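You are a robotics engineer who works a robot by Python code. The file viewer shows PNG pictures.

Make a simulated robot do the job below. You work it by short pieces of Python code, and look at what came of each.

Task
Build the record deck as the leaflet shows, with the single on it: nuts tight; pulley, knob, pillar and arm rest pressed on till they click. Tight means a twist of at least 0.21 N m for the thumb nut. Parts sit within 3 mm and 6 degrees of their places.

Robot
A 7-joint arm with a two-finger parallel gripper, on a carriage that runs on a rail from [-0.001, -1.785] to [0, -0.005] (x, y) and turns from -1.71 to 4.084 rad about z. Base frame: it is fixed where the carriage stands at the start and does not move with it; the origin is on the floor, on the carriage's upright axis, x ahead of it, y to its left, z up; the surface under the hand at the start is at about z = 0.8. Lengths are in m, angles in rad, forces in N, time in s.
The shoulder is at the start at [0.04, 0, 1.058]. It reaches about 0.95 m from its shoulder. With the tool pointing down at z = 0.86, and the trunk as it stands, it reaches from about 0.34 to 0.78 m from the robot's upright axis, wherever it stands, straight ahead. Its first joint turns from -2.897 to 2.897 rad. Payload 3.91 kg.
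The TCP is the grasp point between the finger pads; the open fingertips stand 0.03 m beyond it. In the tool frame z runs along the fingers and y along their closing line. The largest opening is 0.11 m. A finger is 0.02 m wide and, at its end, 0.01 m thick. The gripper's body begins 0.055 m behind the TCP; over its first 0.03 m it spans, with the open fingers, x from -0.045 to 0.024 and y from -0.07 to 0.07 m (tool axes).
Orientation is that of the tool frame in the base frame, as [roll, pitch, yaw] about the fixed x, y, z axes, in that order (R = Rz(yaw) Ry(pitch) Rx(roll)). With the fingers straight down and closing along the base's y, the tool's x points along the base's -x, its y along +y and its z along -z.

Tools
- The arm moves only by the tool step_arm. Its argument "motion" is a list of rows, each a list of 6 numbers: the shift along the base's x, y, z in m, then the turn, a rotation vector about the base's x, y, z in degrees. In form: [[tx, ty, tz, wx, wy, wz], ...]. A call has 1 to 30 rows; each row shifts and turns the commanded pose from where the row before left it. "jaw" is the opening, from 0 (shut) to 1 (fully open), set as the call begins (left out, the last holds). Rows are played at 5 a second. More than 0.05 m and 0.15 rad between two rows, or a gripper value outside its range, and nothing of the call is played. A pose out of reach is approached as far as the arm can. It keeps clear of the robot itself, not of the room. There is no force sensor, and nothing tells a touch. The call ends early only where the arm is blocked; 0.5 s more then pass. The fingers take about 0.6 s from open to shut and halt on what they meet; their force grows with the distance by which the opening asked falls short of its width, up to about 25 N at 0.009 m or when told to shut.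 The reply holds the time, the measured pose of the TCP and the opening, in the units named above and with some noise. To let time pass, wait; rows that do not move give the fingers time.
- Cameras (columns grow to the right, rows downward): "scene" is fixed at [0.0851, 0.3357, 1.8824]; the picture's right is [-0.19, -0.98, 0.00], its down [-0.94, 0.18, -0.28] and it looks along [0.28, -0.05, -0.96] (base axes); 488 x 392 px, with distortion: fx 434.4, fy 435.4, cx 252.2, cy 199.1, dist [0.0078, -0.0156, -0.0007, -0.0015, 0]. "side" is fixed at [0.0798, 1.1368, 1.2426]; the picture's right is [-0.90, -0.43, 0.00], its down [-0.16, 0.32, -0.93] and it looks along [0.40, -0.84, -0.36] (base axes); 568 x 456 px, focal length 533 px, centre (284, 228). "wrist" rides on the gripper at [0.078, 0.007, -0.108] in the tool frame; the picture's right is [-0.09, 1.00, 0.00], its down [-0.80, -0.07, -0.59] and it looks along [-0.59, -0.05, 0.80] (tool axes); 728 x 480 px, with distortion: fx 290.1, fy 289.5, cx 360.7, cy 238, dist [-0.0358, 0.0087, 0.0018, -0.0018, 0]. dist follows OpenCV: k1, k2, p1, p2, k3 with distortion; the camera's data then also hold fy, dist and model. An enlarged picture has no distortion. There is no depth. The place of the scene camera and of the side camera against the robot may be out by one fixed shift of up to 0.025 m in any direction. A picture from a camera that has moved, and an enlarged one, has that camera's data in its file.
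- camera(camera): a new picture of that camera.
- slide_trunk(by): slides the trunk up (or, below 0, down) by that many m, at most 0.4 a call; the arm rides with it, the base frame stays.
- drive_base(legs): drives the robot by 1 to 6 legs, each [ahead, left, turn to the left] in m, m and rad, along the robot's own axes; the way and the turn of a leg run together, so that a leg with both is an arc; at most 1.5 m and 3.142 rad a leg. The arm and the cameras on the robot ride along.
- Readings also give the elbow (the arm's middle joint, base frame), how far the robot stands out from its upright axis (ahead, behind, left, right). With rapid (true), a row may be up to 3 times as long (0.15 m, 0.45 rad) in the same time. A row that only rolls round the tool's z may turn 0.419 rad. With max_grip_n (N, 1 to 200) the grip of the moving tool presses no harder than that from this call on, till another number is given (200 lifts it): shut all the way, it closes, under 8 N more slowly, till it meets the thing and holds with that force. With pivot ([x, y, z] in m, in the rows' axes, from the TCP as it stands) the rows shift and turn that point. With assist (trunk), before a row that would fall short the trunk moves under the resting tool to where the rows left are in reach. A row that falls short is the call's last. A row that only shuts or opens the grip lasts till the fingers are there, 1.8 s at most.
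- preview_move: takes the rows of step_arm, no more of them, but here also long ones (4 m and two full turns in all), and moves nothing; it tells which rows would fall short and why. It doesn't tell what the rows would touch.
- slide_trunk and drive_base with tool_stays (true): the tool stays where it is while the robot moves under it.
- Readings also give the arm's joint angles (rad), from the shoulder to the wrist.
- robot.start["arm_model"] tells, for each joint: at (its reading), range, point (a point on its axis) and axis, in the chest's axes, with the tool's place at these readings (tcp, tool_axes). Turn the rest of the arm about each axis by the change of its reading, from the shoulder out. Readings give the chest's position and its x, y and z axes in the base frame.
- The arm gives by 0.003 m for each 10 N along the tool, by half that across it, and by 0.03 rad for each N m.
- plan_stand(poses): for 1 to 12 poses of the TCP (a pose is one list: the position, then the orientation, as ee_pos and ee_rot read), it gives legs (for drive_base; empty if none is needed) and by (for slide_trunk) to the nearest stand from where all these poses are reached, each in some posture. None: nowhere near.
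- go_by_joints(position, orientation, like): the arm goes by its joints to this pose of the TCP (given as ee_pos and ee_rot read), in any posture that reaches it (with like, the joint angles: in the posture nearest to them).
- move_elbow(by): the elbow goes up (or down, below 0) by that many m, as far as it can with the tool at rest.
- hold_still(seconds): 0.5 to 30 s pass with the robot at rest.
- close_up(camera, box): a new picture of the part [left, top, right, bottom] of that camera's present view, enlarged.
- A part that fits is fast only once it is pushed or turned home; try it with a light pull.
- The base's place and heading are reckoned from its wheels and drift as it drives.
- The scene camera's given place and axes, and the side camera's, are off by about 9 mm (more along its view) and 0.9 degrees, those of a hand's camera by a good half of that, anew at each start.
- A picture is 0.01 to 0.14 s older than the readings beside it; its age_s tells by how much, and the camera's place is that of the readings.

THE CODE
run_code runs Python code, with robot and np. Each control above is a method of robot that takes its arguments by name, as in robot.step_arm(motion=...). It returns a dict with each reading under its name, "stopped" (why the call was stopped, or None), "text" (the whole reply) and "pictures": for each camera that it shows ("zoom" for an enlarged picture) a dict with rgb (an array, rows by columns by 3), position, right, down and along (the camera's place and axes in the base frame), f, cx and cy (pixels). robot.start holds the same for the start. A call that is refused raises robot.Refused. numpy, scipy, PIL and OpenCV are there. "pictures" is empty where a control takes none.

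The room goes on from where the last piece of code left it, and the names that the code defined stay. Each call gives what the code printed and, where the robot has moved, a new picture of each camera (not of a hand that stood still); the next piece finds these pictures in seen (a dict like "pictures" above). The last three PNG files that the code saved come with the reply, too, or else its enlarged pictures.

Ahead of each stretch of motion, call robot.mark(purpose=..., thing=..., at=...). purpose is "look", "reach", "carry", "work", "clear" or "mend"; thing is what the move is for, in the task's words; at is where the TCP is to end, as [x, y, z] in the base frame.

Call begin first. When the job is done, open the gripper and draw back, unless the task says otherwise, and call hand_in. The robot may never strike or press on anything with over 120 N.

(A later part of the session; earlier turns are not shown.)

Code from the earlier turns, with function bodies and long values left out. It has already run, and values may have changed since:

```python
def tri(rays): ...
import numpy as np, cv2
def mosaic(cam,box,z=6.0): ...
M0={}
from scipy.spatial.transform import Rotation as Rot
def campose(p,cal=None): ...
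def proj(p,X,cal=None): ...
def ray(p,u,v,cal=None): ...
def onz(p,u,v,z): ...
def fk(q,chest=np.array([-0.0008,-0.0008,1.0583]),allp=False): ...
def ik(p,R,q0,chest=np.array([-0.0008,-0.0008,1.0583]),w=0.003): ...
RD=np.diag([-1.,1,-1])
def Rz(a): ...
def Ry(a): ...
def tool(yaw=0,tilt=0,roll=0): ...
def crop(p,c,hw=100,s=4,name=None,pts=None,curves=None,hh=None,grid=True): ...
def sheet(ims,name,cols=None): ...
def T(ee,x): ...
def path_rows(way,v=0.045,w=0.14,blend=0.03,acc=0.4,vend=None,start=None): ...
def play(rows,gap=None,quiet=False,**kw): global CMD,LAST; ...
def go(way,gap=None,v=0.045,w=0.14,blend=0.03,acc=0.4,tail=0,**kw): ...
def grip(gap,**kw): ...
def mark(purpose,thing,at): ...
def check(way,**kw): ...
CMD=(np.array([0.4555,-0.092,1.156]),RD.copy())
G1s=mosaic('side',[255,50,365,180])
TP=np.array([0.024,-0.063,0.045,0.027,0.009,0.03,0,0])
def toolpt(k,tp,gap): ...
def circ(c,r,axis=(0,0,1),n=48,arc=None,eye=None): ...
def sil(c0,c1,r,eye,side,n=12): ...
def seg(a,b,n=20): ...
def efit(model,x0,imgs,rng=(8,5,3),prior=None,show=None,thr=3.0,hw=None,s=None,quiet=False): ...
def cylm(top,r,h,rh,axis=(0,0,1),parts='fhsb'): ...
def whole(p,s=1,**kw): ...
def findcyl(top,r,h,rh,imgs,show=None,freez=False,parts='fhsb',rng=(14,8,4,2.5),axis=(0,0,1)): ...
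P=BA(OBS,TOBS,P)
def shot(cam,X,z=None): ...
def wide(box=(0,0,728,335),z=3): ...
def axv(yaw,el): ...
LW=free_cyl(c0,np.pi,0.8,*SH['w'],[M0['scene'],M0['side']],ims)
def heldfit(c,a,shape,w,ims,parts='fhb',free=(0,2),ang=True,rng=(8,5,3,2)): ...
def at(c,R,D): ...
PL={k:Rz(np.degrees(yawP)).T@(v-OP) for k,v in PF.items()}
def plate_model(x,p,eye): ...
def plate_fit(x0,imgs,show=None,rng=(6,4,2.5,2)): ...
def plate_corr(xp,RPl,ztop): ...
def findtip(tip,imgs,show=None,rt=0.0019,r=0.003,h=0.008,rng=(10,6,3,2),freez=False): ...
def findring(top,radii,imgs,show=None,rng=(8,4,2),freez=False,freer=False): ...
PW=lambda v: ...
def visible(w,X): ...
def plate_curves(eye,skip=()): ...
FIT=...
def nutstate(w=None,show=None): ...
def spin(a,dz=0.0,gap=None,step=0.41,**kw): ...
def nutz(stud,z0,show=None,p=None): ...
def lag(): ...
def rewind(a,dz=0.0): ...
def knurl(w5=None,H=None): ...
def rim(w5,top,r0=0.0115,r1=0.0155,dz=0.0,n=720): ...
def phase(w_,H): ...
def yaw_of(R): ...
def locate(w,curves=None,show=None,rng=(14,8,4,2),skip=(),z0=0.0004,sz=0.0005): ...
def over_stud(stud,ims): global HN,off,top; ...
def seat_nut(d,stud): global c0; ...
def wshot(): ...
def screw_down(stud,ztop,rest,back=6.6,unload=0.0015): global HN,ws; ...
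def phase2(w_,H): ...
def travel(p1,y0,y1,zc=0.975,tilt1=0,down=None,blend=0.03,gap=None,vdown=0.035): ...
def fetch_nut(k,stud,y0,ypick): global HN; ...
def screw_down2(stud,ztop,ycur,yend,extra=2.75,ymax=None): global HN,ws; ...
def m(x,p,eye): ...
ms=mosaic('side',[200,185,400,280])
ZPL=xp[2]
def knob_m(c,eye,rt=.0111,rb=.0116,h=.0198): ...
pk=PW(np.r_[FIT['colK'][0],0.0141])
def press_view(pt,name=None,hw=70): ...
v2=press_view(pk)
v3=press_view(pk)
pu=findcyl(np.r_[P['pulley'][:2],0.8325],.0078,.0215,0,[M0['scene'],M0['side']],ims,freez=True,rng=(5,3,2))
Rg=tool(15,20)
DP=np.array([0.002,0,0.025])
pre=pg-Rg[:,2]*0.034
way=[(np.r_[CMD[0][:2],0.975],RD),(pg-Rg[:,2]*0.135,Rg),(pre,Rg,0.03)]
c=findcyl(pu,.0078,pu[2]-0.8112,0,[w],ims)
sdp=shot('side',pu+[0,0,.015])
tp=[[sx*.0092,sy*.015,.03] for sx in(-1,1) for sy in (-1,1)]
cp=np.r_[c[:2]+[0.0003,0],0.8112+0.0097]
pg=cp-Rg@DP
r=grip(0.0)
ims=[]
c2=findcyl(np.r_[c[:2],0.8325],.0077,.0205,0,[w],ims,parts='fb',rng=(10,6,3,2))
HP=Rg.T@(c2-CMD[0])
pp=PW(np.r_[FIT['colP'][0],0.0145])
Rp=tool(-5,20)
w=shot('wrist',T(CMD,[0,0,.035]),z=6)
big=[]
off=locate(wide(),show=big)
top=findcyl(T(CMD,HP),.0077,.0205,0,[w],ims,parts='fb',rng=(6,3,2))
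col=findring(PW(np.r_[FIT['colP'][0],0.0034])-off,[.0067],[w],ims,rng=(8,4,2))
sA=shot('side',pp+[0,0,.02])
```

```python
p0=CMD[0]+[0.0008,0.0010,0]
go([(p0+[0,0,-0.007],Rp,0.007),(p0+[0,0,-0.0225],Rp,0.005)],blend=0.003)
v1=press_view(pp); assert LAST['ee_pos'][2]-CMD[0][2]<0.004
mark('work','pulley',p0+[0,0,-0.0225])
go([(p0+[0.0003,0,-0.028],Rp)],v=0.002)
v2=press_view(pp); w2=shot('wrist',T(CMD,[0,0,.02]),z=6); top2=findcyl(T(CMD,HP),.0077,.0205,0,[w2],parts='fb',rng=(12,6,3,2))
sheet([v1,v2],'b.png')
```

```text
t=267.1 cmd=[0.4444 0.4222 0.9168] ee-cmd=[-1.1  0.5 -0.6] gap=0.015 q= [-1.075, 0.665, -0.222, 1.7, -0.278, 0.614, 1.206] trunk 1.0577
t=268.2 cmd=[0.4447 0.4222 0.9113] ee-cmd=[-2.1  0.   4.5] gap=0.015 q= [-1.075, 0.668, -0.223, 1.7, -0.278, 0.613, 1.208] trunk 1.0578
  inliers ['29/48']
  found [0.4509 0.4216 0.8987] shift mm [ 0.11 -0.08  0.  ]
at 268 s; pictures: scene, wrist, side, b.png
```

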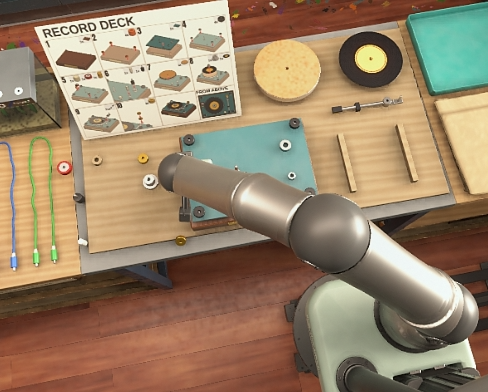

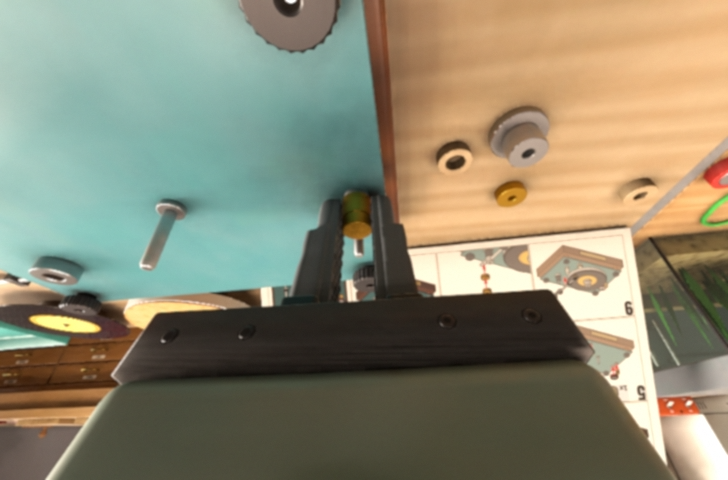

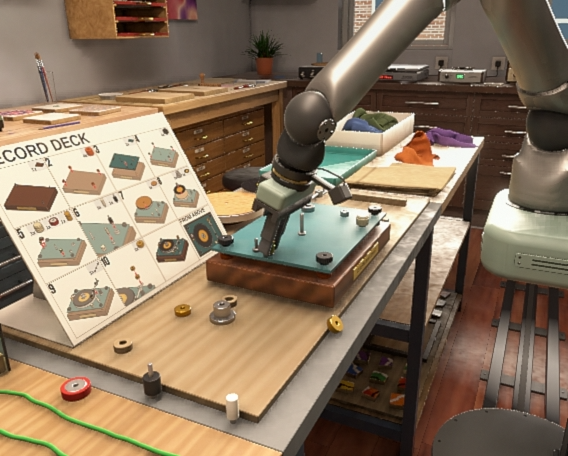

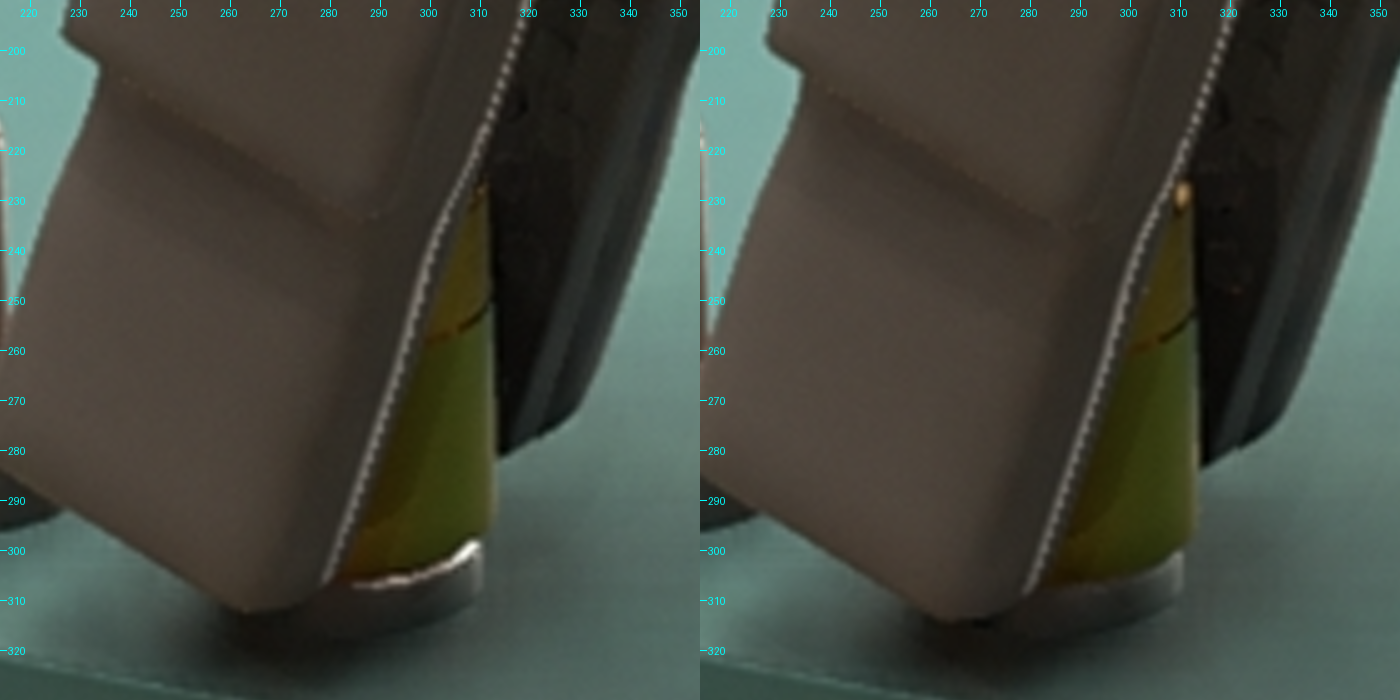

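```python
go([(np.r_[CMD[0][:2]-[0.0003,0],0.9184],Rp)],v=0.003)
v3=press_view(pp); sheet([v2,v3],'b.png')
```

```text
t=269.4 cmd=[0.4444 0.4222 0.9184] ee-cmd=[-1.7  0.1 -2.6] gap=0.015 q= [-1.075, 0.665, -0.223, 1.702, -0.278, 0.614, 1.208] trunk 1.0583
at 269 s; pictures: scene, wrist, side, b.png
```

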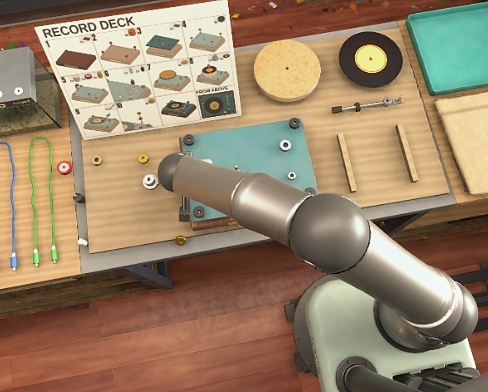

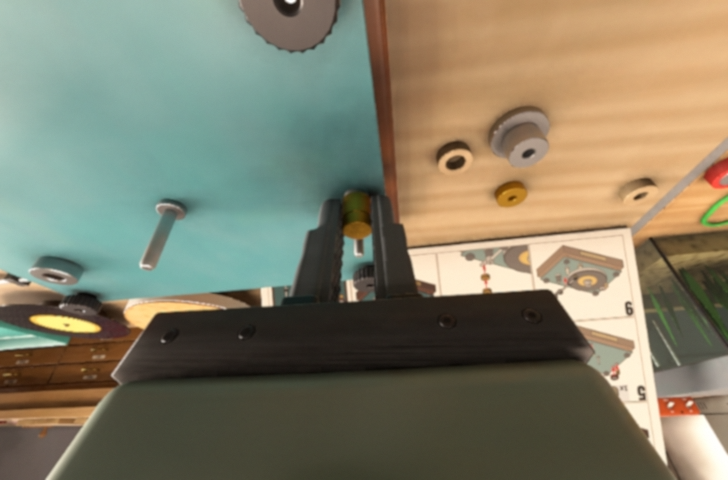

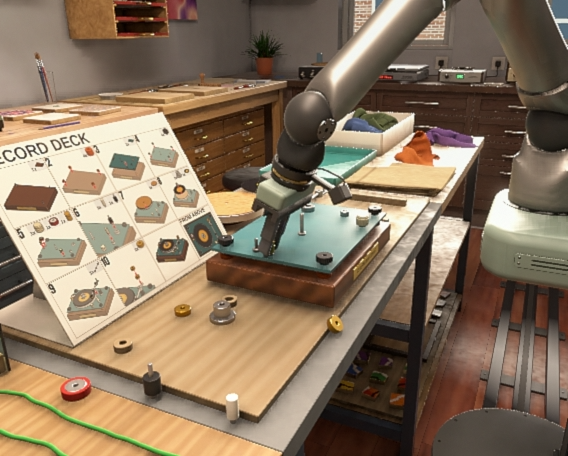

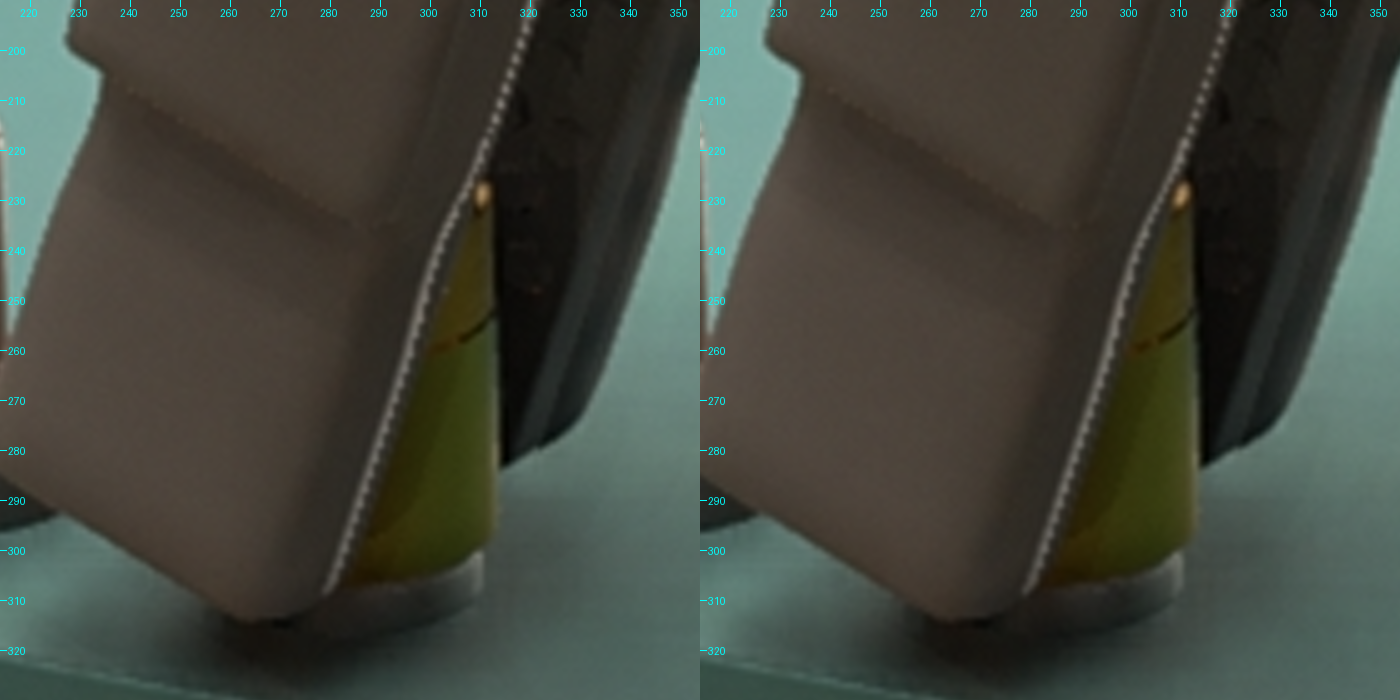

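```python
eeBL=(np.array([0.5363,0.4155,0.9118])+[0.0005,0,0],tool(-146.44))
def to_tool(p,ee,u,v,axis,val):
    o,d=ray(p,u,v); o=ee[1].T@(o-ee[0]); d=ee[1].T@d; return np.round((o+d*(val-o[axis])/d[axis])*1e3,1)
for yy in (-0.025,0.025):
    print(yy,to_tool(ms,eeBL,307,62,1,yy),to_tool(ms,eeBL,243,68,1,yy))
Gs=mosaic('side',[225,120,365,265]); Gc=mosaic('scene',[145,140,225,230])
def box(lo,hi):
    C=np.array([[x,y,z] for x in (lo[0],hi[0]) for y in (lo[1],hi[1]) for z in (lo[2],hi[2])]); E=[]
    for i in range(8):
        for j in range(i+1,8):
            if bin(i^j).count('1')==1: E.append(seg(C[i],C[j],14))
    return np.vstack(E)
HAND=[box((-.023,-.056,-.073),(.023,.056,-.055)),box((-.024,-.058,-.101),(.024,.058,-.073)),box((-.045,-.022,-.101),(-.024,.022,-.068))]
eeN=(CMD[0]+[-.001,-.001,-.002],CMD[1])
whole(Gs,s=1.5,name='b.png',curves=[proj(Gs,T(eeN,h)) for h in HAND],grid=False)
sheet([whole(G1s,curves=[proj(G1s,T(G1s['ee'],h)) for h in HAND],grid=False),crop(ms,(170,120),hw=170,hh=120,s=3,curves=[proj(ms,T(eeBL,h)) for h in HAND])],'c.png')
```

```text
-0.025 [-44.6 -25.  -62.7] [-27.1 -25.  -62. ]
0.025 [-48.2  25.  -47.6] [-29.7  25.  -46.8]
at 269 s; pictures: b.png
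```

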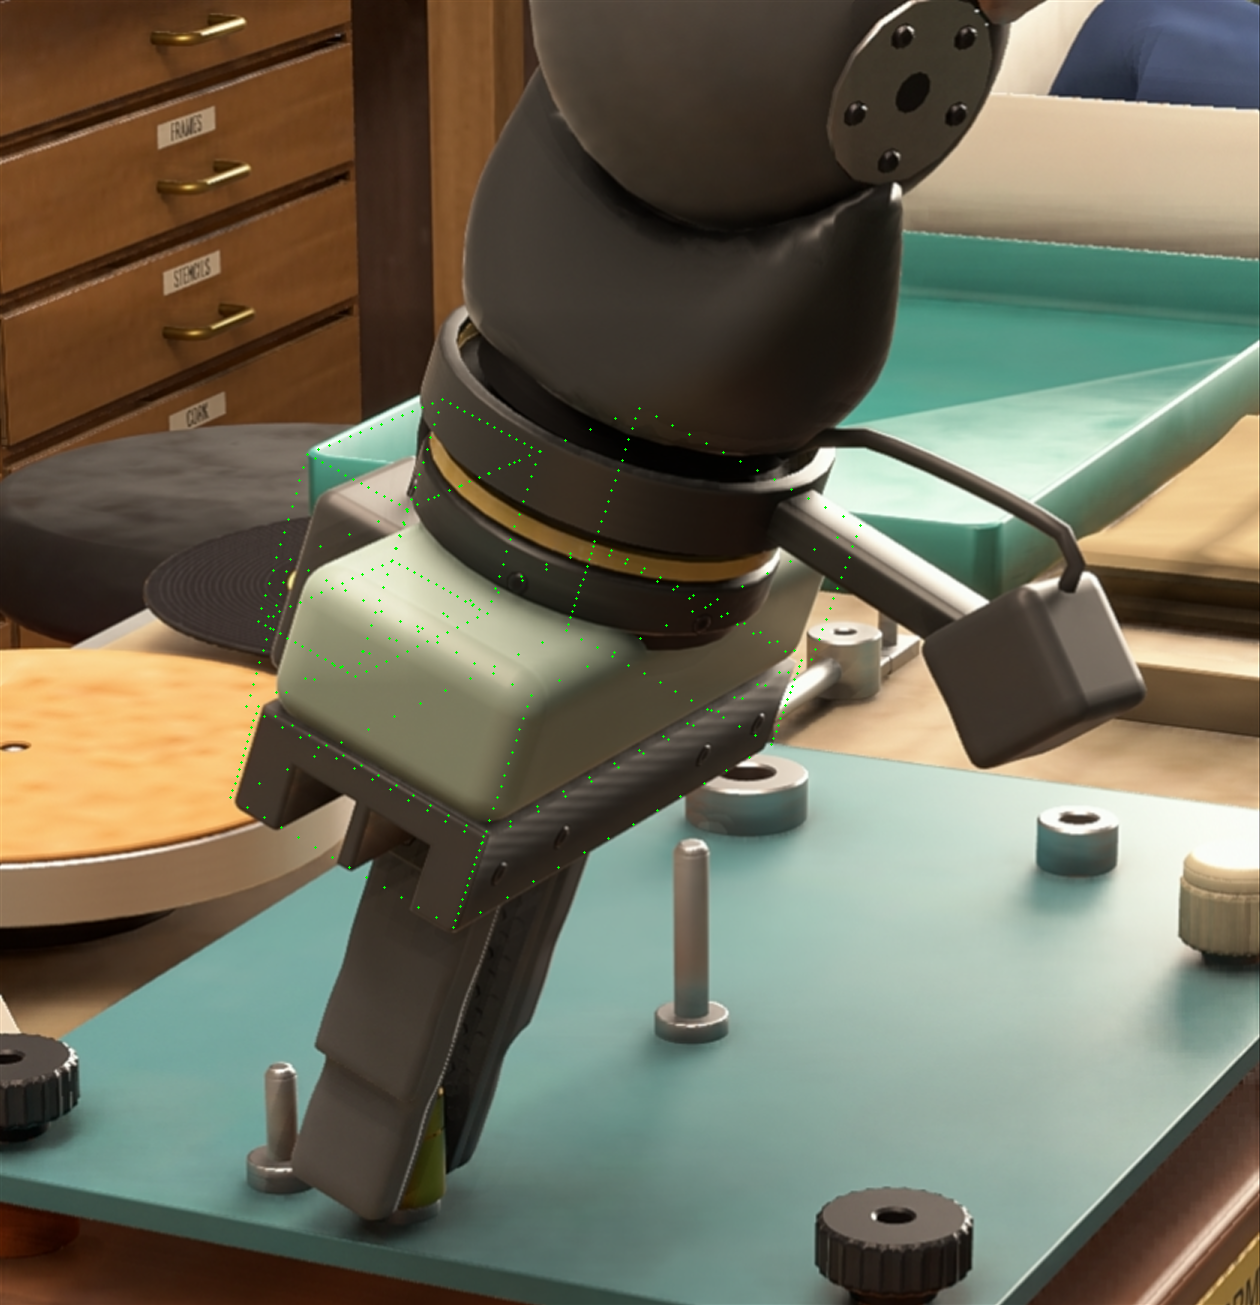

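View /workdir/runs/start0/c.png

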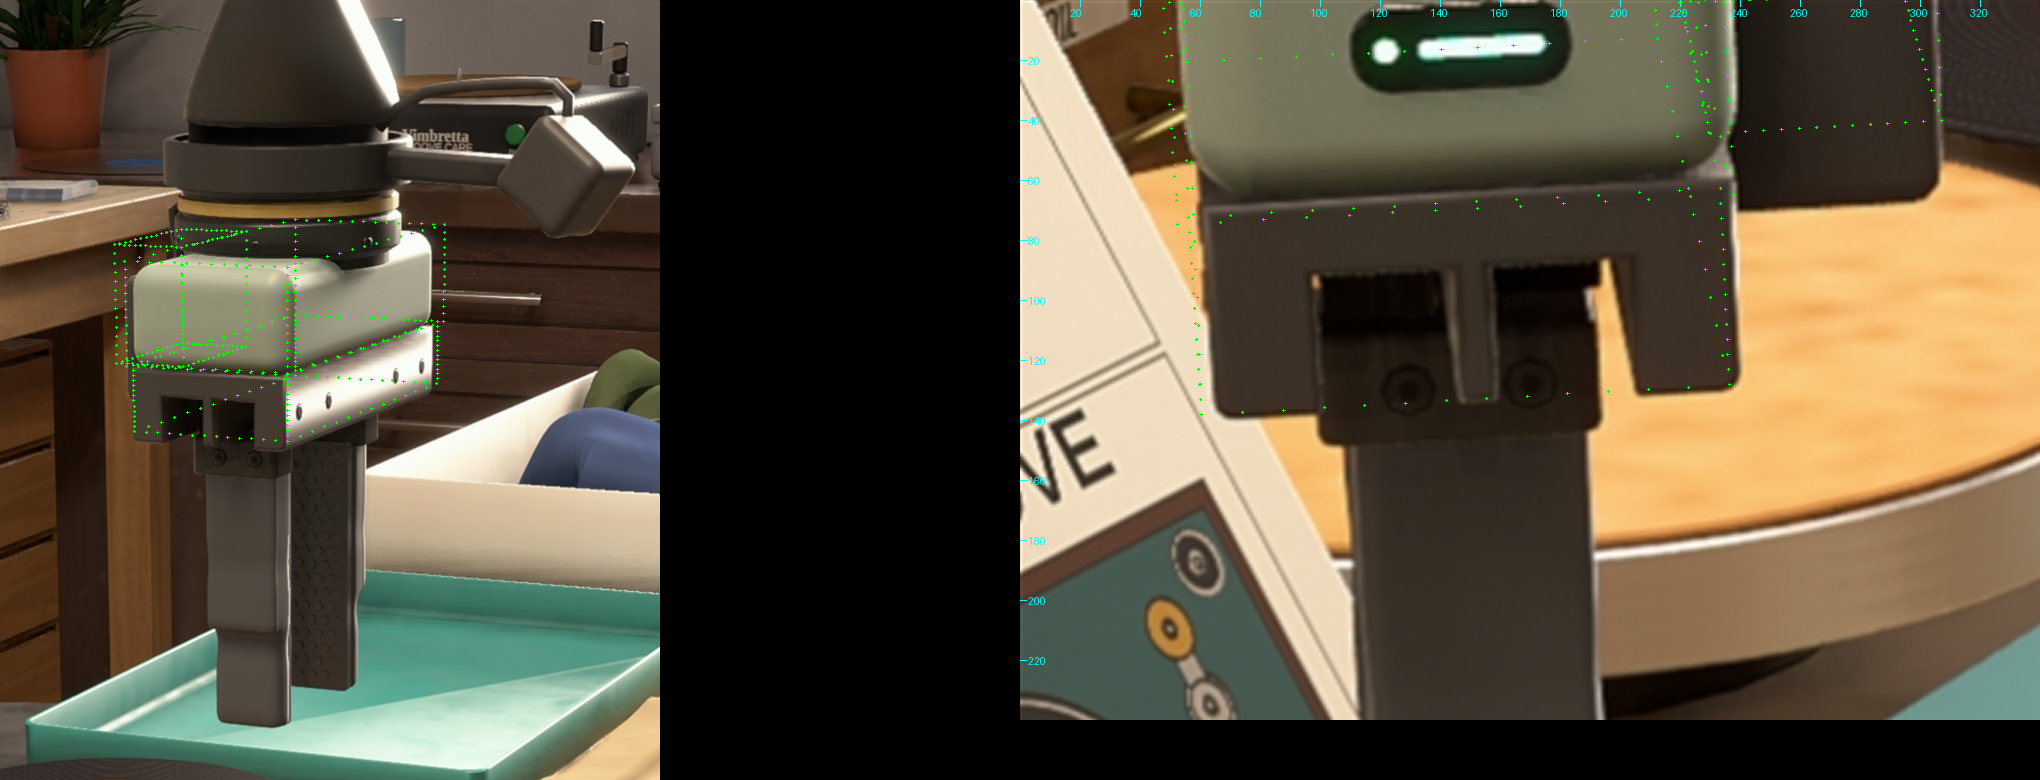

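```python
S=M0['scene']; k1=2548/2522; k2=2400/2324
def both(a,b): return tri([ray(M0['scene'],a[0]*k1,a[1]*k1),ray(M0['side'],b[0]*k2,b[1]*k2)])
print('leaf BL',both((231,713),(193,1053)),'leaf BR',onz(S,1164*k1,569*k1,0.815),'leaf 9 corner',both((171,531),(33,695)),'FROM corner',both((888,424),(802,315)))
print('cable',[onz(S,u*k1,v*k1,0.802)[:2] for u,v in [(10,706),(37,780),(32,860),(28,960),(38,1080),(47,1250)]])
print('tank',onz(S,97*k1,645*k1,0.8),onz(S,0,655*k1,0.8))
print('board',[onz(S,u*k1,v*k1,0.811)[:2] for u,v in [(215,690),(235,1030),(260,1381),(2098,50),(1120,197)]])
FX=[M0['scene'],M0['side']]; ims=[]
RED=findcyl(P['red'],.0179,.012,.0034,FX,ims,freez=True,rng=(5,3,2))
def m(x,p,eye):
    c=x[:3]; return cylm(None,x[3],x[4],0)(c,eye)+[sil(c+[0,0,.002],c+[0,0,x[5]-.002],x[6],eye,s) for s in (1,-1)]+[circ(c+[0,0,x[5]],0.0018,n=12)]
PIL=efit(m,np.r_[P['pillar'][:2],0.8295,.011,.0225,.018,.003],FX,rng=(8,4,2),show=ims); print('pillar',PIL)
REST=efit(lambda x,p,e:cylm(None,x[3],x[4],0)(x[:3],e),np.r_[P['rest'][:2],0.835,.007,.027],FX,rng=(6,4,2),show=ims); print('rest',REST)
sheet(ims,'b.png',3)
```

```text
leaf BL (array([0.6222, 0.692 , 0.8166]), [np.float64(1.3909709976541547e-05), np.float64(1.3909709976797473e-05)]) leaf BR [0.6145 0.2733 0.815 ] leaf 9 corner (array([0.6671, 0.6824, 0.8991]), [np.float64(8.969479882071286e-05), np.float64(8.969479882086778e-05)]) FROM corner (array([0.661 , 0.3812, 0.8986]), [np.float64(0.00030252545374287747), np.float64(0.0003025254537425997)])
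cable [array([0.6518, 0.7944]), array([0.6136, 0.7846]), array([0.5758, 0.7891]), array([0.5293, 0.7936]), array([0.4737, 0.7926]), array([0.3979, 0.7934])]
tank [0.6756 0.7546 0.8   ] [0.6789 0.7982 0.8   ]
board [array([0.6376, 0.7   ]), array([0.477 , 0.7042]), array([0.3233, 0.7064]), array([ 0.8023, -0.2173]), array([0.8109, 0.2588])]
  inliers ['86/96', '72/96']
  found [0.5581 0.7518 0.8119] shift mm [-0.2   0.19 -0.06]
  inliers ['98/108', '82/108']
pillar [0.4643 0.717  0.8307 0.0108 0.0222 0.0175 0.0029]
  inliers ['65/72', '72/72']
rest [0.3497 0.716  0.8353 0.007  0.0269]
at 269 s; pictures: b.png
```

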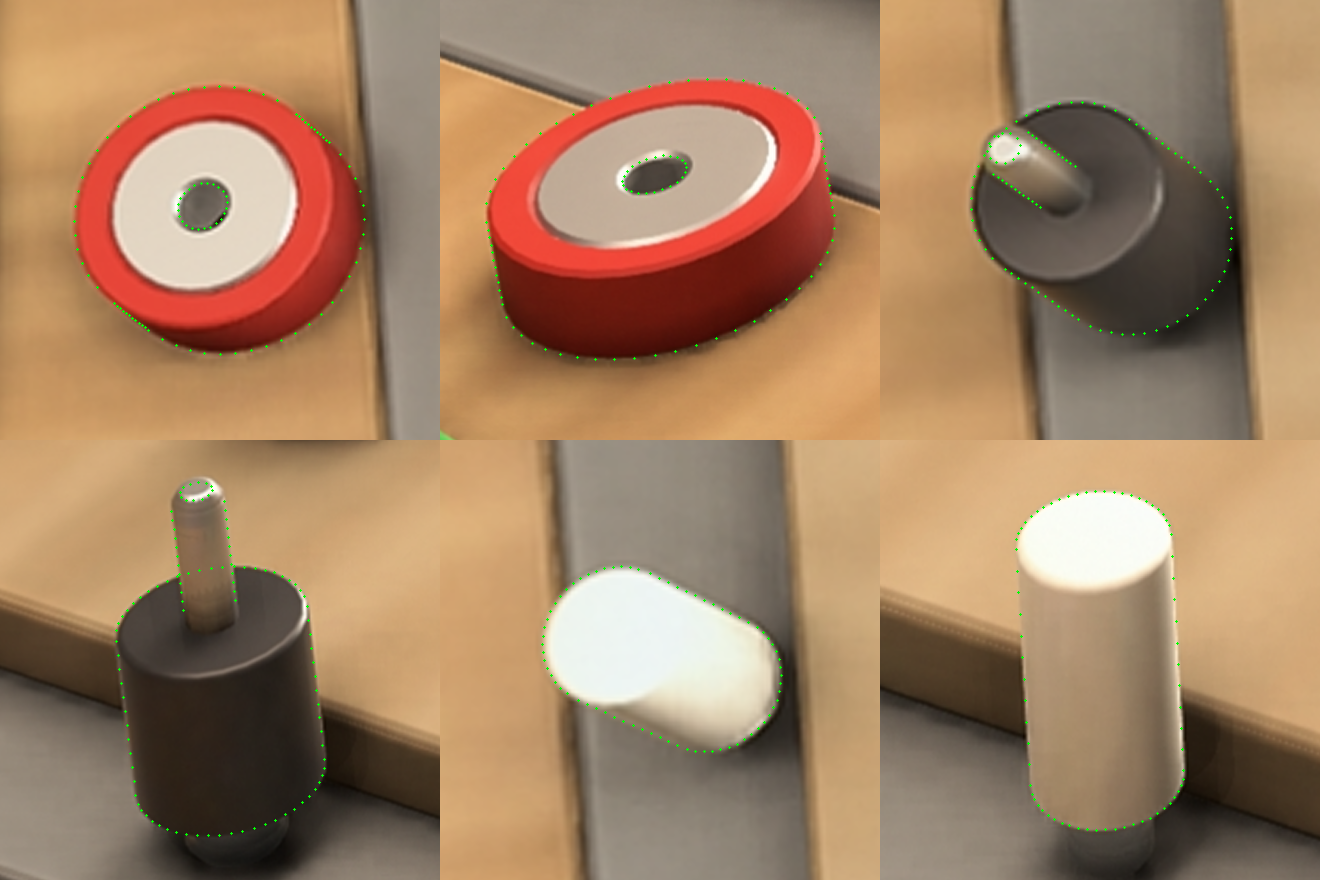

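```python
lib=r'''
def boxpts(lo,hi,st=0.004):
    g=[np.linspace(a,b,max(2,int(np.ceil((b-a)/st))+1)) for a,b in zip(lo,hi)]
    X=np.stack(np.meshgrid(*g,indexing='ij'),-1).reshape(-1,3); m=((X==np.array(lo))|(X==np.array(hi))).any(1); return X[m]
def cylpts(r,z0,z1,st=0.006):
    t=np.linspace(0,2*np.pi,int(2*np.pi*r/st),endpoint=False); z=np.linspace(z0,z1,int(abs(z1-z0)/st)+2)
    return np.array([[r*np.cos(a),r*np.sin(a),b] for a in t for b in z])
_cam=boxpts((-.014,-.014,-.014),(.014,.014,.014))@Rot.from_euler('y',-36,degrees=True).as_matrix().T+[0.086,0.007,-0.119]
BODY={'rail':boxpts((-.023,-.0545,-.072),(.023,.0545,-.055)),'green':boxpts((-.0235,-.0545,-.098),(.0235,.0545,-.072)),'motor':boxpts((-.045,-.019,-.094),(-.023,.019,-.060)),
 'wrist':np.vstack([cylpts(.036,-.135,-.098),cylpts(.038,-.24,-.135)]),'camera':np.vstack([_cam,boxpts((.03,-.006,-.131),(.075,.012,-.119))])}
def handpts(gap):
    d=dict(BODY); f=np.vstack([boxpts((-.0098,0,.011),(.0098,.0098,.030),.002),boxpts((-.0105,0,-.045),(.0105,.0145,.011),.003),boxpts((-.0125,0,-.066),(.0125,.0155,-.045))])+[0,gap/2,0]
    d['f+']=f; d['f-']=f*[1,-1,1]; return d
def sd_box(X,c,h,R=None):
    Y=X-np.array(c); Y=Y if R is None else Y@R; q=np.abs(Y)-np.array(h); return np.linalg.norm(np.maximum(q,0),axis=1)+np.minimum(q.max(1),0)
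def sd_cyl(X,c,r,z0,z1):
    q=np.c_[np.linalg.norm(X[:,:2]-np.array(c[:2]),axis=1)-r,np.abs(X[:,2]-(z0+z1)/2)-(z1-z0)/2]; return np.linalg.norm(np.maximum(q,0),axis=1)+np.minimum(q.max(1),0)
ENV={}
def ebox(k,c,h,R=None): ENV[k]=lambda X:sd_box(X,c,h,R)
def ecyl(k,c,r,z0,z1): ENV[k]=lambda X:sd_cyl(X,c,r,z0,z1)
def clear(ee,gap,skip=(),n=4,extra=None):
    out=[]; H=handpts(gap); H.update(extra or {})
    for a,X in H.items():
        Y=T(ee,X)
        for b,f in ENV.items():
            if b not in skip and (a,b) not in skip: out.append((round(float(f(Y).min())*1e3,1),a,b))
    return sorted(out)[:n]
def armclear(q,chest,skip=()):
    pts=fk(q,chest,True)[2]; X=np.vstack([seg(pts[1],pts[3],30),seg(pts[3],pts[5],30)]); r=np.r_[np.full(30,.062),np.linspace(.06,.04,30)]
    return sorted((round(float((f(X)-r).min())*1e3,1),b) for b,f in ENV.items() if b not in skip)[:2]
'''
open('lib17.py','w').write(lib); exec(lib)
Rb=Rz(-1.0)
ebox('table',(0.557,0.6,0.6),(0.279,1.6,0.1998)); ebox('board',(0.563,0.2445,0.805),(0.249,0.4585,0.0062),Rb)
cpl=PW([0.005,-0.0295,0]); ebox('plinth',np.r_[cpl[:2],0.8345],(0.118,0.160,0.0235),Rb); ebox('plate',np.r_[cpl[:2],ZPL-0.003],(0.1094,0.1512,0.003),Rb)
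for k in ['BL','BR','FL','FR']: ecyl('nut'+k,PW(PL['h'+k]),.014,ZPL,0.8945)
ecyl('spindle',PW([0,0,0]),.0035,ZPL,ZPL+.04); ecyl('sockP',PW(np.r_[FIT['sockP'][0],0]),.014,ZPL,ZPL+.0115); ecyl('sockR',PW(np.r_[FIT['sockR'][0],0]),.009,ZPL,ZPL+.0115)
ecyl('knob',pk,.012,ZPL,ZPL+.0245); ecyl('pulley',pp,.008,ZPL,ZPL+.0248); ecyl('pinI',PW(np.r_[FIT['colI'][0],0]),.003,ZPL,ZPL+.023)
ecyl('nest1',P['nest1'],.013,.81,.8225); ecyl('nest2',P['nest2'],.013,.81,.8225); ecyl('puck',P['puck'],.013,.81,.8375); ecyl('puckfoot',P['puck'],.0195,.81,.819)
ecyl('w1',P['w1'],.013,.81,.8215); ecyl('w2',LW,.014,.8,.826); ecyl('pillar',PIL,.011,.8,.831); ecyl('pillarpin',PIL,.003,.8,.8485); ecyl('rest',REST,.007,.8,.8355)
ebox('cable',(0.5,0.792,0.802),(0.15,0.005,0.003)); ebox('tank',(0.80,0.95,0.9),(0.125,0.196,0.12))
el=np.arctan2(0.0825,0.045); Rl=Rb@Ry(-np.degrees(el)); ebox('leaflet',np.array([0.619,0.4825,0.8155])+Rl@[0.17,0,-0.003],(0.17,0.212,0.004),Rl)
ecyl('platter',P['platter'],.092,.832,.852); ecyl('single',P['single'],.088,.833,.837)
def reach_ok(p,R,q0,chest):
    q,e,er=ik(p,R,q0,chest,w=0.0002); return q,e
chest=np.array([0,-0.0008,1.0])
cr=np.r_[RED[:2],0.8058]
for h in (55,60,65,70,75):
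    for tl in (48,50,52,54,56):
        R=tool(h,tl,180); 
        D=np.array([-0.0035,0,0.0265]); p=cr-R@D; p[2]+=0.8015-T((p,R),[-.0098,0,.03])[2]
        wr_=p-R[:,2]*0.205; d=np.linalg.norm(wr_-chest-[0.04,0,0])
        if d<0.7435: print(h,tl,'wrist dist',round(d,4),'lift',round((T((p,R),D)[2]-cr[2])*1e3,1),clear((p,R),0.046,skip=[('f+','table'),('f-','table')]))
```

```text
55 50 wrist dist 0.7397 lift 2.8 [(1.9, 'rail', 'pillarpin'), (8.8, 'green', 'pillarpin'), (11.4, 'f+', 'board'), (12.5, 'f-', 'cable')]
55 52 wrist dist 0.7349 lift 2.8 [(-0.5, 'rail', 'pillarpin'), (7.1, 'green', 'pillarpin'), (10.7, 'f+', 'board'), (12.4, 'rail', 'pillar')]
55 54 wrist dist 0.7303 lift 2.9 [(-0.5, 'rail', 'pillarpin'), (6.6, 'green', 'pillarpin'), (9.8, 'f+', 'board'), (9.8, 'rail', 'pillar')]
55 56 wrist dist 0.7261 lift 2.9 [(-0.6, 'rail', 'pillarpin'), (6.0, 'green', 'pillarpin'), (7.1, 'rail', 'pillar'), (8.9, 'f+', 'board')]
60 50 wrist dist 0.7404 lift 2.8 [(6.4, 'rail', 'pillarpin'), (12.6, 'f+', 'board'), (14.1, 'f-', 'cable'), (14.2, 'green', 'pillarpin')]
60 52 wrist dist 0.7356 lift 2.8 [(6.4, 'rail', 'pillarpin'), (11.7, 'f+', 'board'), (12.4, 'rail', 'pillar'), (13.7, 'green', 'pillarpin')]
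60 54 wrist dist 0.7311 lift 2.9 [(6.4, 'rail', 'pillarpin'), (9.8, 'rail', 'pillar'), (10.9, 'f+', 'board'), (13.3, 'green', 'pillarpin')]
60 56 wrist dist 0.7269 lift 2.9 [(6.4, 'rail', 'pillarpin'), (7.1, 'rail', 'pillar'), (10.0, 'f+', 'board'), (11.4, 'motor', 'board')]
65 50 wrist dist 0.7427 lift 2.8 [(12.9, 'rail', 'pillarpin'), (13.5, 'motor', 'nest1'), (13.9, 'f+', 'board'), (15.9, 'f-', 'cable')]
65 52 wrist dist 0.738 lift 2.8 [(11.7, 'motor', 'nest1'), (12.9, 'rail', 'pillarpin'), (13.0, 'f+', 'board'), (13.6, 'rail', 'pillar')]
65 54 wrist dist 0.7335 lift 2.9 [(10.6, 'motor', 'nest1'), (11.5, 'rail', 'pillar'), (12.0, 'f+', 'board'), (12.9, 'rail', 'pillarpin')]
65 56 wrist dist 0.7294 lift 2.9 [(9.6, 'rail', 'pillar'), (9.7, 'motor', 'nest1'), (11.0, 'f+', 'board'), (11.4, 'motor', 'board')]
70 52 wrist dist 0.742 lift 2.8 [(7.0, 'motor', 'nest1'), (14.4, 'f+', 'board'), (18.0, 'motor', 'board'), (18.1, 'f-', 'cable')]
70 54 wrist dist 0.7377 lift 2.9 [(4.4, 'motor', 'nest1'), (13.4, 'f+', 'board'), (14.7, 'motor', 'board'), (17.2, 'rail', 'pillar')]
70 56 wrist dist 0.7337 lift 2.9 [(3.1, 'motor', 'nest1'), (11.4, 'motor', 'board'), (12.2, 'f+', 'board'), (15.6, 'rail', 'nest1')]
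75 56 wrist dist 0.7398 lift 2.9 [(0.1, 'motor', 'nest1'), (11.4, 'motor', 'board'), (13.6, 'f+', 'board'), (15.6, 'rail', 'nest1')]
at 269 s; pictures: none, as the robot has not moved
```

```python
Rg=tool(65,54,180); DI=np.array([-0.0025,0,0.0248]); pg=cr-Rg@DI; pg[2]+=0.8017-T((pg,Rg),[-.0098,0,.03])[2]; DI=Rg.T@(cr-pg); print(pg,DI)
print(clear((pg,Rg),0.046,skip=[('f+','table'),('f-','table')]))
pi_=PW(np.r_[FIT['colI'][0],0.0053+0.006])
ch1=np.array([0,-0.0008,1.058]); ch0=np.array([0,-0.0008,1.008])
for s in (1,-1):
    q,e,er=ik(pg,Rg,np.array([-0.96,1.5,0,0.3,0,0.3,2.8*s]),ch0,w=0.0005); print('pick',q,round(e,4),round(er,4),armclear(q,ch0))
    for h in (-15,0,10,90,105,120):
        Rp=tool(h,54,180); ppl=pi_-Rp@DI
        q2,e,er=ik(ppl,Rp,q,ch1,w=0.0005); print('  place',h,q2,round(e,4),round(er,4),armclear(q2,ch1),clear((ppl,Rp),0.046,n=2,skip=[('f+','plate'),('f-','plate')]))
```

```text
[0.5503 0.7349 0.8273] [-0.0064 -0.      0.0277]
[(10.2, 'motor', 'nest1'), (11.5, 'rail', 'pillar'), (12.6, 'f+', 'board'), (12.9, 'rail', 'pillarpin')]
pick [-0.864   1.4107  0.2519  0.514   0.1084  0.3159  2.7034] 0.0 0.0 [(47.9, 'nutFL'), (51.0, 'pulley')]
  place -15 [-0.8507  0.796   0.2875  1.7481  1.6563 -1.0954  2.3968] 0.0 0.0 [(109.3, 'nutFL'), (119.9, 'plate')] [(11.5, 'f+', 'pulley'), (18.5, 'f-', 'pulley')]
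  place 0 [-0.9419  0.7039  0.1086  1.9128  1.4457 -0.8283  2.4638] 0.0 0.0 [(105.5, 'nutFL'), (119.3, 'plate')] [(11.6, 'f-', 'pulley'), (18.5, 'f+', 'pulley')]
  place 10 [-1.0405  0.6629 -0.0642  2.0023  1.2118 -0.6483  2.6016] 0.0 0.0 [(107.6, 'nutFL'), (118.4, 'plate')] [(7.0, 'f-', 'pulley'), (20.0, 'f+', 'pinI')]
  place 90 [ 0.3001  1.1306  1.1172  1.8885 -0.2772  0.1752  2.0829] 0.0 0.0 [(103.1, 'spindle'), (105.3, 'sockP')] [(-7.5, 'f-', 'pulley'), (12.7, 'f+', 'nutBL')]
  place 105 [ 0.2763  1.205   1.1385  1.7186 -0.1523  0.4994  1.7692] 0.0 0.0 [(111.7, 'sockP'), (113.3, 'plate')] [(-5.8, 'f-', 'pulley'), (6.6, 'f+', 'nutBL')]
  place 120 [ 0.1748  1.2123  1.0663  1.5198 -0.0308  0.8176  1.5164] 0.0 0.0 [(104.4, 'leaflet'), (114.2, 'plate')] [(-1.8, 'f-', 'pulley'), (6.5, 'f+', 'nutBL')]
pick [-0.6693  1.6087  1.3914  0.5361 -1.5499  0.507  -3.002 ] 0.0011 0.0027 [(24.8, 'pulley'), (27.3, 'nutFL')]
  place -15 [-0.3633  1.1143  1.0379  1.7481 -1.903   1.6221 -0.8108] 0.0 0.0 [(109.3, 'nutFL'), (119.9, 'plate')] [(11.5, 'f+', 'pulley'), (18.5, 'f-', 'pulley')]
  place 0 [-0.1519  1.3096  1.2961  1.9128 -2.2399  1.6925 -1.0426] 0.0 0.0 [(105.5, 'nutFL'), (119.3, 'plate')] [(11.6, 'f-', 'pulley'), (18.5, 'f+', 'pulley')]
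  place 10 [-0.0371  1.4517  1.4186  2.0023 -2.423   1.6817 -1.2528] 0.0 0.0 [(107.2, 'knob'), (107.6, 'nutFL')] [(7.0, 'f-', 'pulley'), (20.0, 'f+', 'pinI')]
  place 90 [ 0.3699  1.2921  1.278   1.9671 -1.571   0.2513 -3.002 ] 0.0127 0.0771 [(93.0, 'spindle'), (103.8, 'sockP')] [(-7.5, 'f-', 'pulley'), (12.7, 'f+', 'nutBL')]
  place 105 [-0.0589  0.8732  0.5559  1.7183 -2.2455 -0.6792 -2.1565] 0.0 0.0 [(111.7, 'sockP'), (113.3, 'plate')] [(-5.8, 'f-', 'pulley'), (6.6, 'f+', 'nutBL')]
  place 120 [-0.1375  0.9404  0.4819  1.5195 -2.4393 -0.9547 -2.1204] 0.0 0.0 [(104.4, 'leaflet'), (114.2, 'plate')] [(-1.8, 'f-', 'pulley'), (6.5, 'f+', 'nutBL')]
at 269 s; pictures: none, as the robot has not moved
```

```python
def sweep(way,gap,skip=(),extra=None,start=None,arm=None,**kw):
    rows=path_rows(way,start=start,**kw); p,R=start or CMD; worst={}; q=np.array(LAST['joint angles']) if arm is None else arm[0]; qs=[]
    for x in rows:
        for f in (0.5,0.5):
            p=p+x[:3]*f; R=Rot.from_rotvec(np.radians(x[3:])*f).as_matrix()@R
            for d,a,b in clear((p,R),gap,skip,6,extra): worst[(a,b)]=min(worst.get((a,b),1e9),d)
    print(len(rows),'rows; least room',sorted((d,)+k for k,d in worst.items())[:5])
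pre=pg-Rg[:,2]*0.03; high=pre+[0,0,0.05]
way=[(CMD[0]+[-0.008,0,0.065],Rp_ if False else CMD[1]),(np.array([0.47,0.56,0.985]),tool(30,37,90)),(high-Rg[:,2]*0.05,Rg),(high,Rg,0.03)]
sweep(way,0.046,skip=[('f+','pulley'),('f-','pulley'),('f+','plate'),('f-','plate')]); check(way)
sweep([(pre,Rg),(pg,Rg)],0.046,start=(high,Rg))
mark('clear','pulley',CMD[0]+[0,0,0.05]); grip(0.032,quiet=True)
mark('reach','idler wheel',pg); go(way,gap=0.046)
r=robot.slide_trunk(by=-0.05); LAST=r; print(r['text'])
```

```text
21 rows; least room [(21.9, 'f-', 'pinI'), (25.5, 'f+', 'pinI'), (35.8, 'f+', 'plinth'), (35.8, 'f-', 'plinth'), (52.4, 'f-', 'pillarpin')]
21 rows: every row is in reach
4 rows; least room [(1.9, 'f+', 'table'), (1.9, 'f-', 'table'), (10.2, 'motor', 'nest1'), (11.5, 'rail', 'pillar'), (12.6, 'f+', 'board')]
t=274.6 cmd=[0.54   0.7129 0.8949] ee-cmd=[-0.6 -0.3 -1.7] gap=0.0456 q= [-0.894, 1.234, 0.07, 0.815, 0.663, 0.218, 2.311] trunk 1.0584
time_s: 275.8
ee_pos: [0.5383, 0.7135, 0.8456]
ee_rot: [-3.141, -0.94, 1.132]
finger_gap: 0.0456
joint angles: [-0.878, 1.234, 0.11, 0.82, 0.578, 0.208, 2.361]
elbow: [0.2744, 0.2863, 1.0961]
trunk travel left (down, up): [-0.453, 0.137]
robot x, y, heading: [-0.0019, -0.0006, 0.003]
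stands out: [0.582, 0.209, 0.754, 1.994]
chest position: [-0.0008, 0.0002, 1.0073]
chest axes: [[1.0, 0.0, 0.0], [0.0, 1.0, 0.0], [0.0, 0.0, 1.0]]
at 276 s; pictures: scene, wrist, side
```

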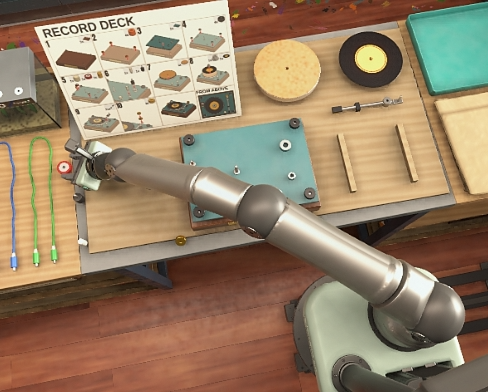

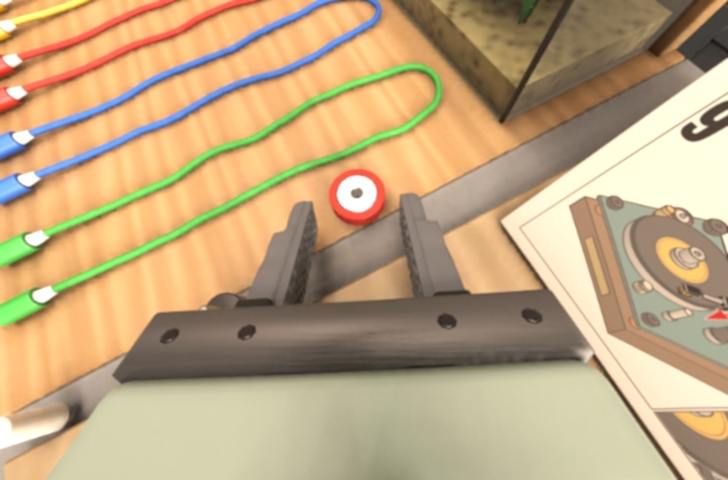

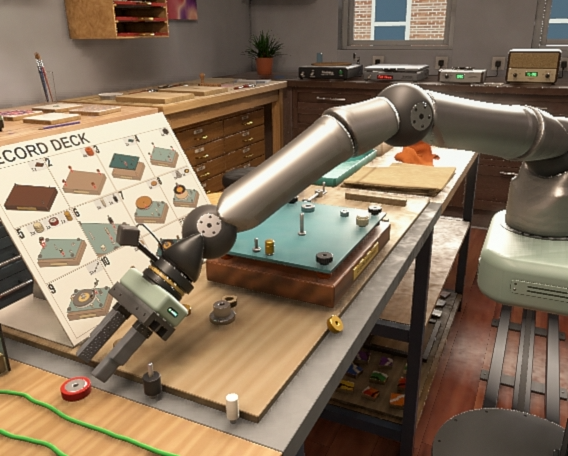

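```python
CMD=(CMD[0]+[0,0,-0.05],CMD[1]); ims=[]
w=shot('wrist',RED,z=5); c=findcyl(RED,.0179,.012,.0034,[w],ims)
sdp=shot('side',T(CMD,[0,0,.03])); scp=shot('scene',T(CMD,[0,0,.0]))
tp=[[sx*.0092,sy*.0225,.03] for sx in(-1,1) for sy in (-1,1)]; scw=[toolpt(k,TP,0) for k in ['sc1','sc2','sc3','sc4']]
offs=RED-c
crop(sdp,proj(sdp,T(CMD,[0,0,.03])),hw=200,hh=150,s=3,pts=proj(sdp,T(CMD,tp)+offs),name='a.png')
crop(scp,proj(scp,T(CMD,[0,0,0])),hw=200,hh=150,s=3,pts=proj(scp,T(CMD,tp+scw)+offs),name='c.png'); sheet(ims,'b.png')
```

```text
inliers ['49/96']
  found [0.5583 0.7528 0.8119] shift mm [0.17 1.01 0.  ]
at 276 s; pictures: a.png, c.png, b.png
```

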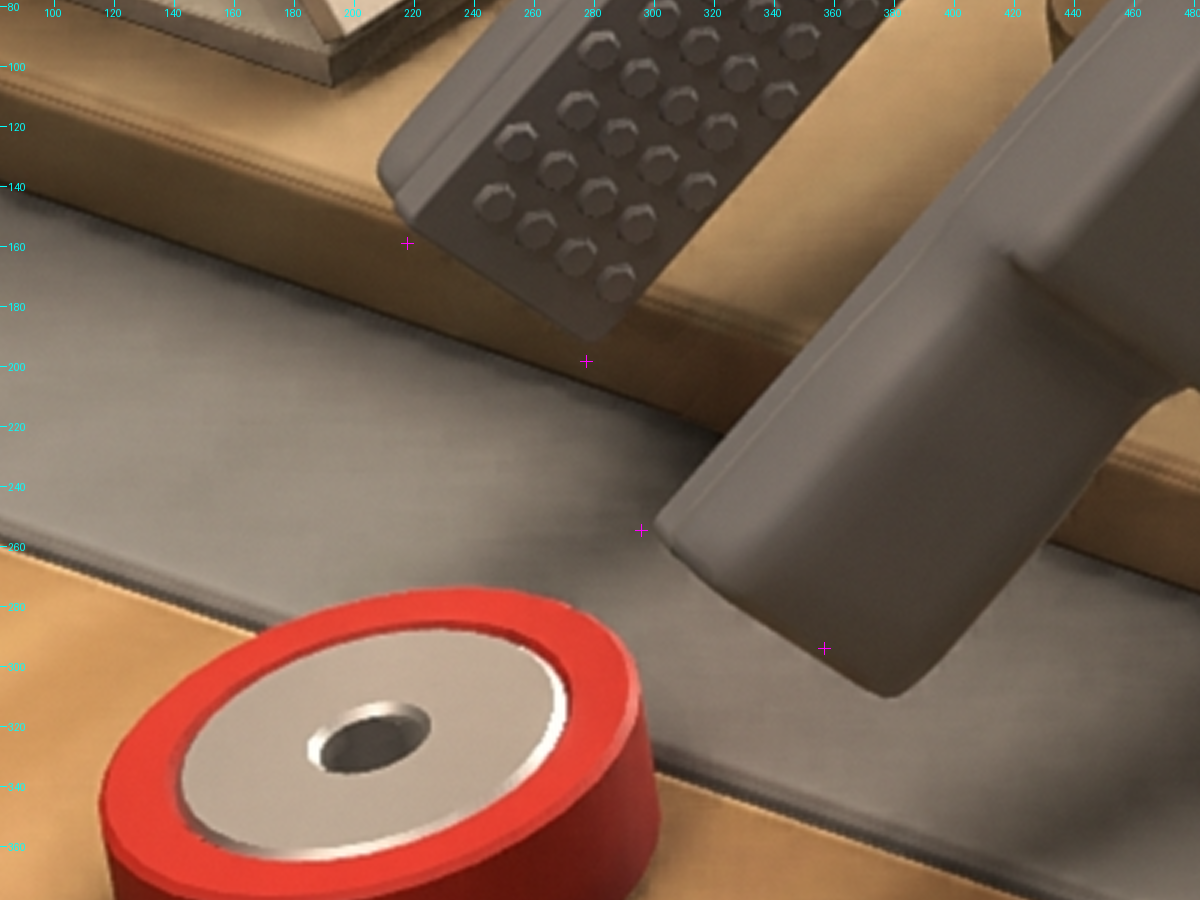

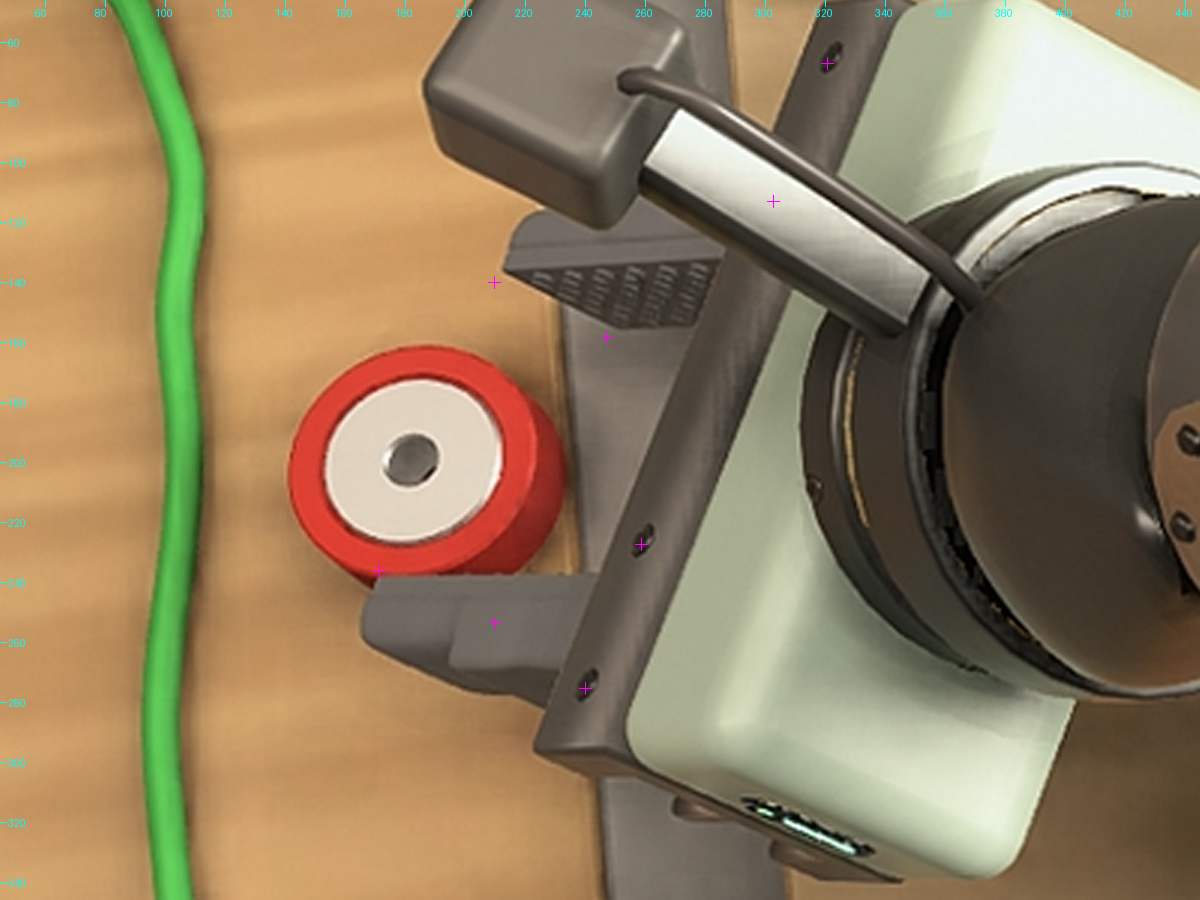

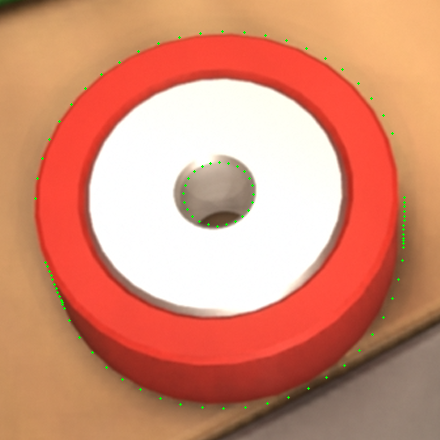

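```python
pg2=pg+[0.0005,0.0015,-0.0003]
go([(pg2,Rg)],v=0.012)
sdp=shot('side',RED); v1=crop(sdp,proj(sdp,RED),hw=200,hh=150,s=2)
r=grip(0.0)
sdp=shot('side',RED); w=shot('wrist',RED,z=5)
sheet([v1,crop(sdp,proj(sdp,RED),hw=200,hh=150,s=2),whole(w,grid=False)],'b.png',2)
```

```text
t=277.4 cmd=[0.5508 0.7364 0.827 ] ee-cmd=[-2.3  0.9  0. ] gap=0.0456 q= [-0.939, 1.412, -0.042, 0.496, 0.565, 0.351, 2.52] trunk 1.0073
t=278.4 cmd=[0.5508 0.7364 0.827 ] ee-cmd=[-2.2  0.9  0.2] gap=0.0346 q= [-0.939, 1.412, -0.042, 0.496, 0.565, 0.351, 2.52] trunk 1.0073
at 278 s; pictures: scene, wrist, side, b.png
```

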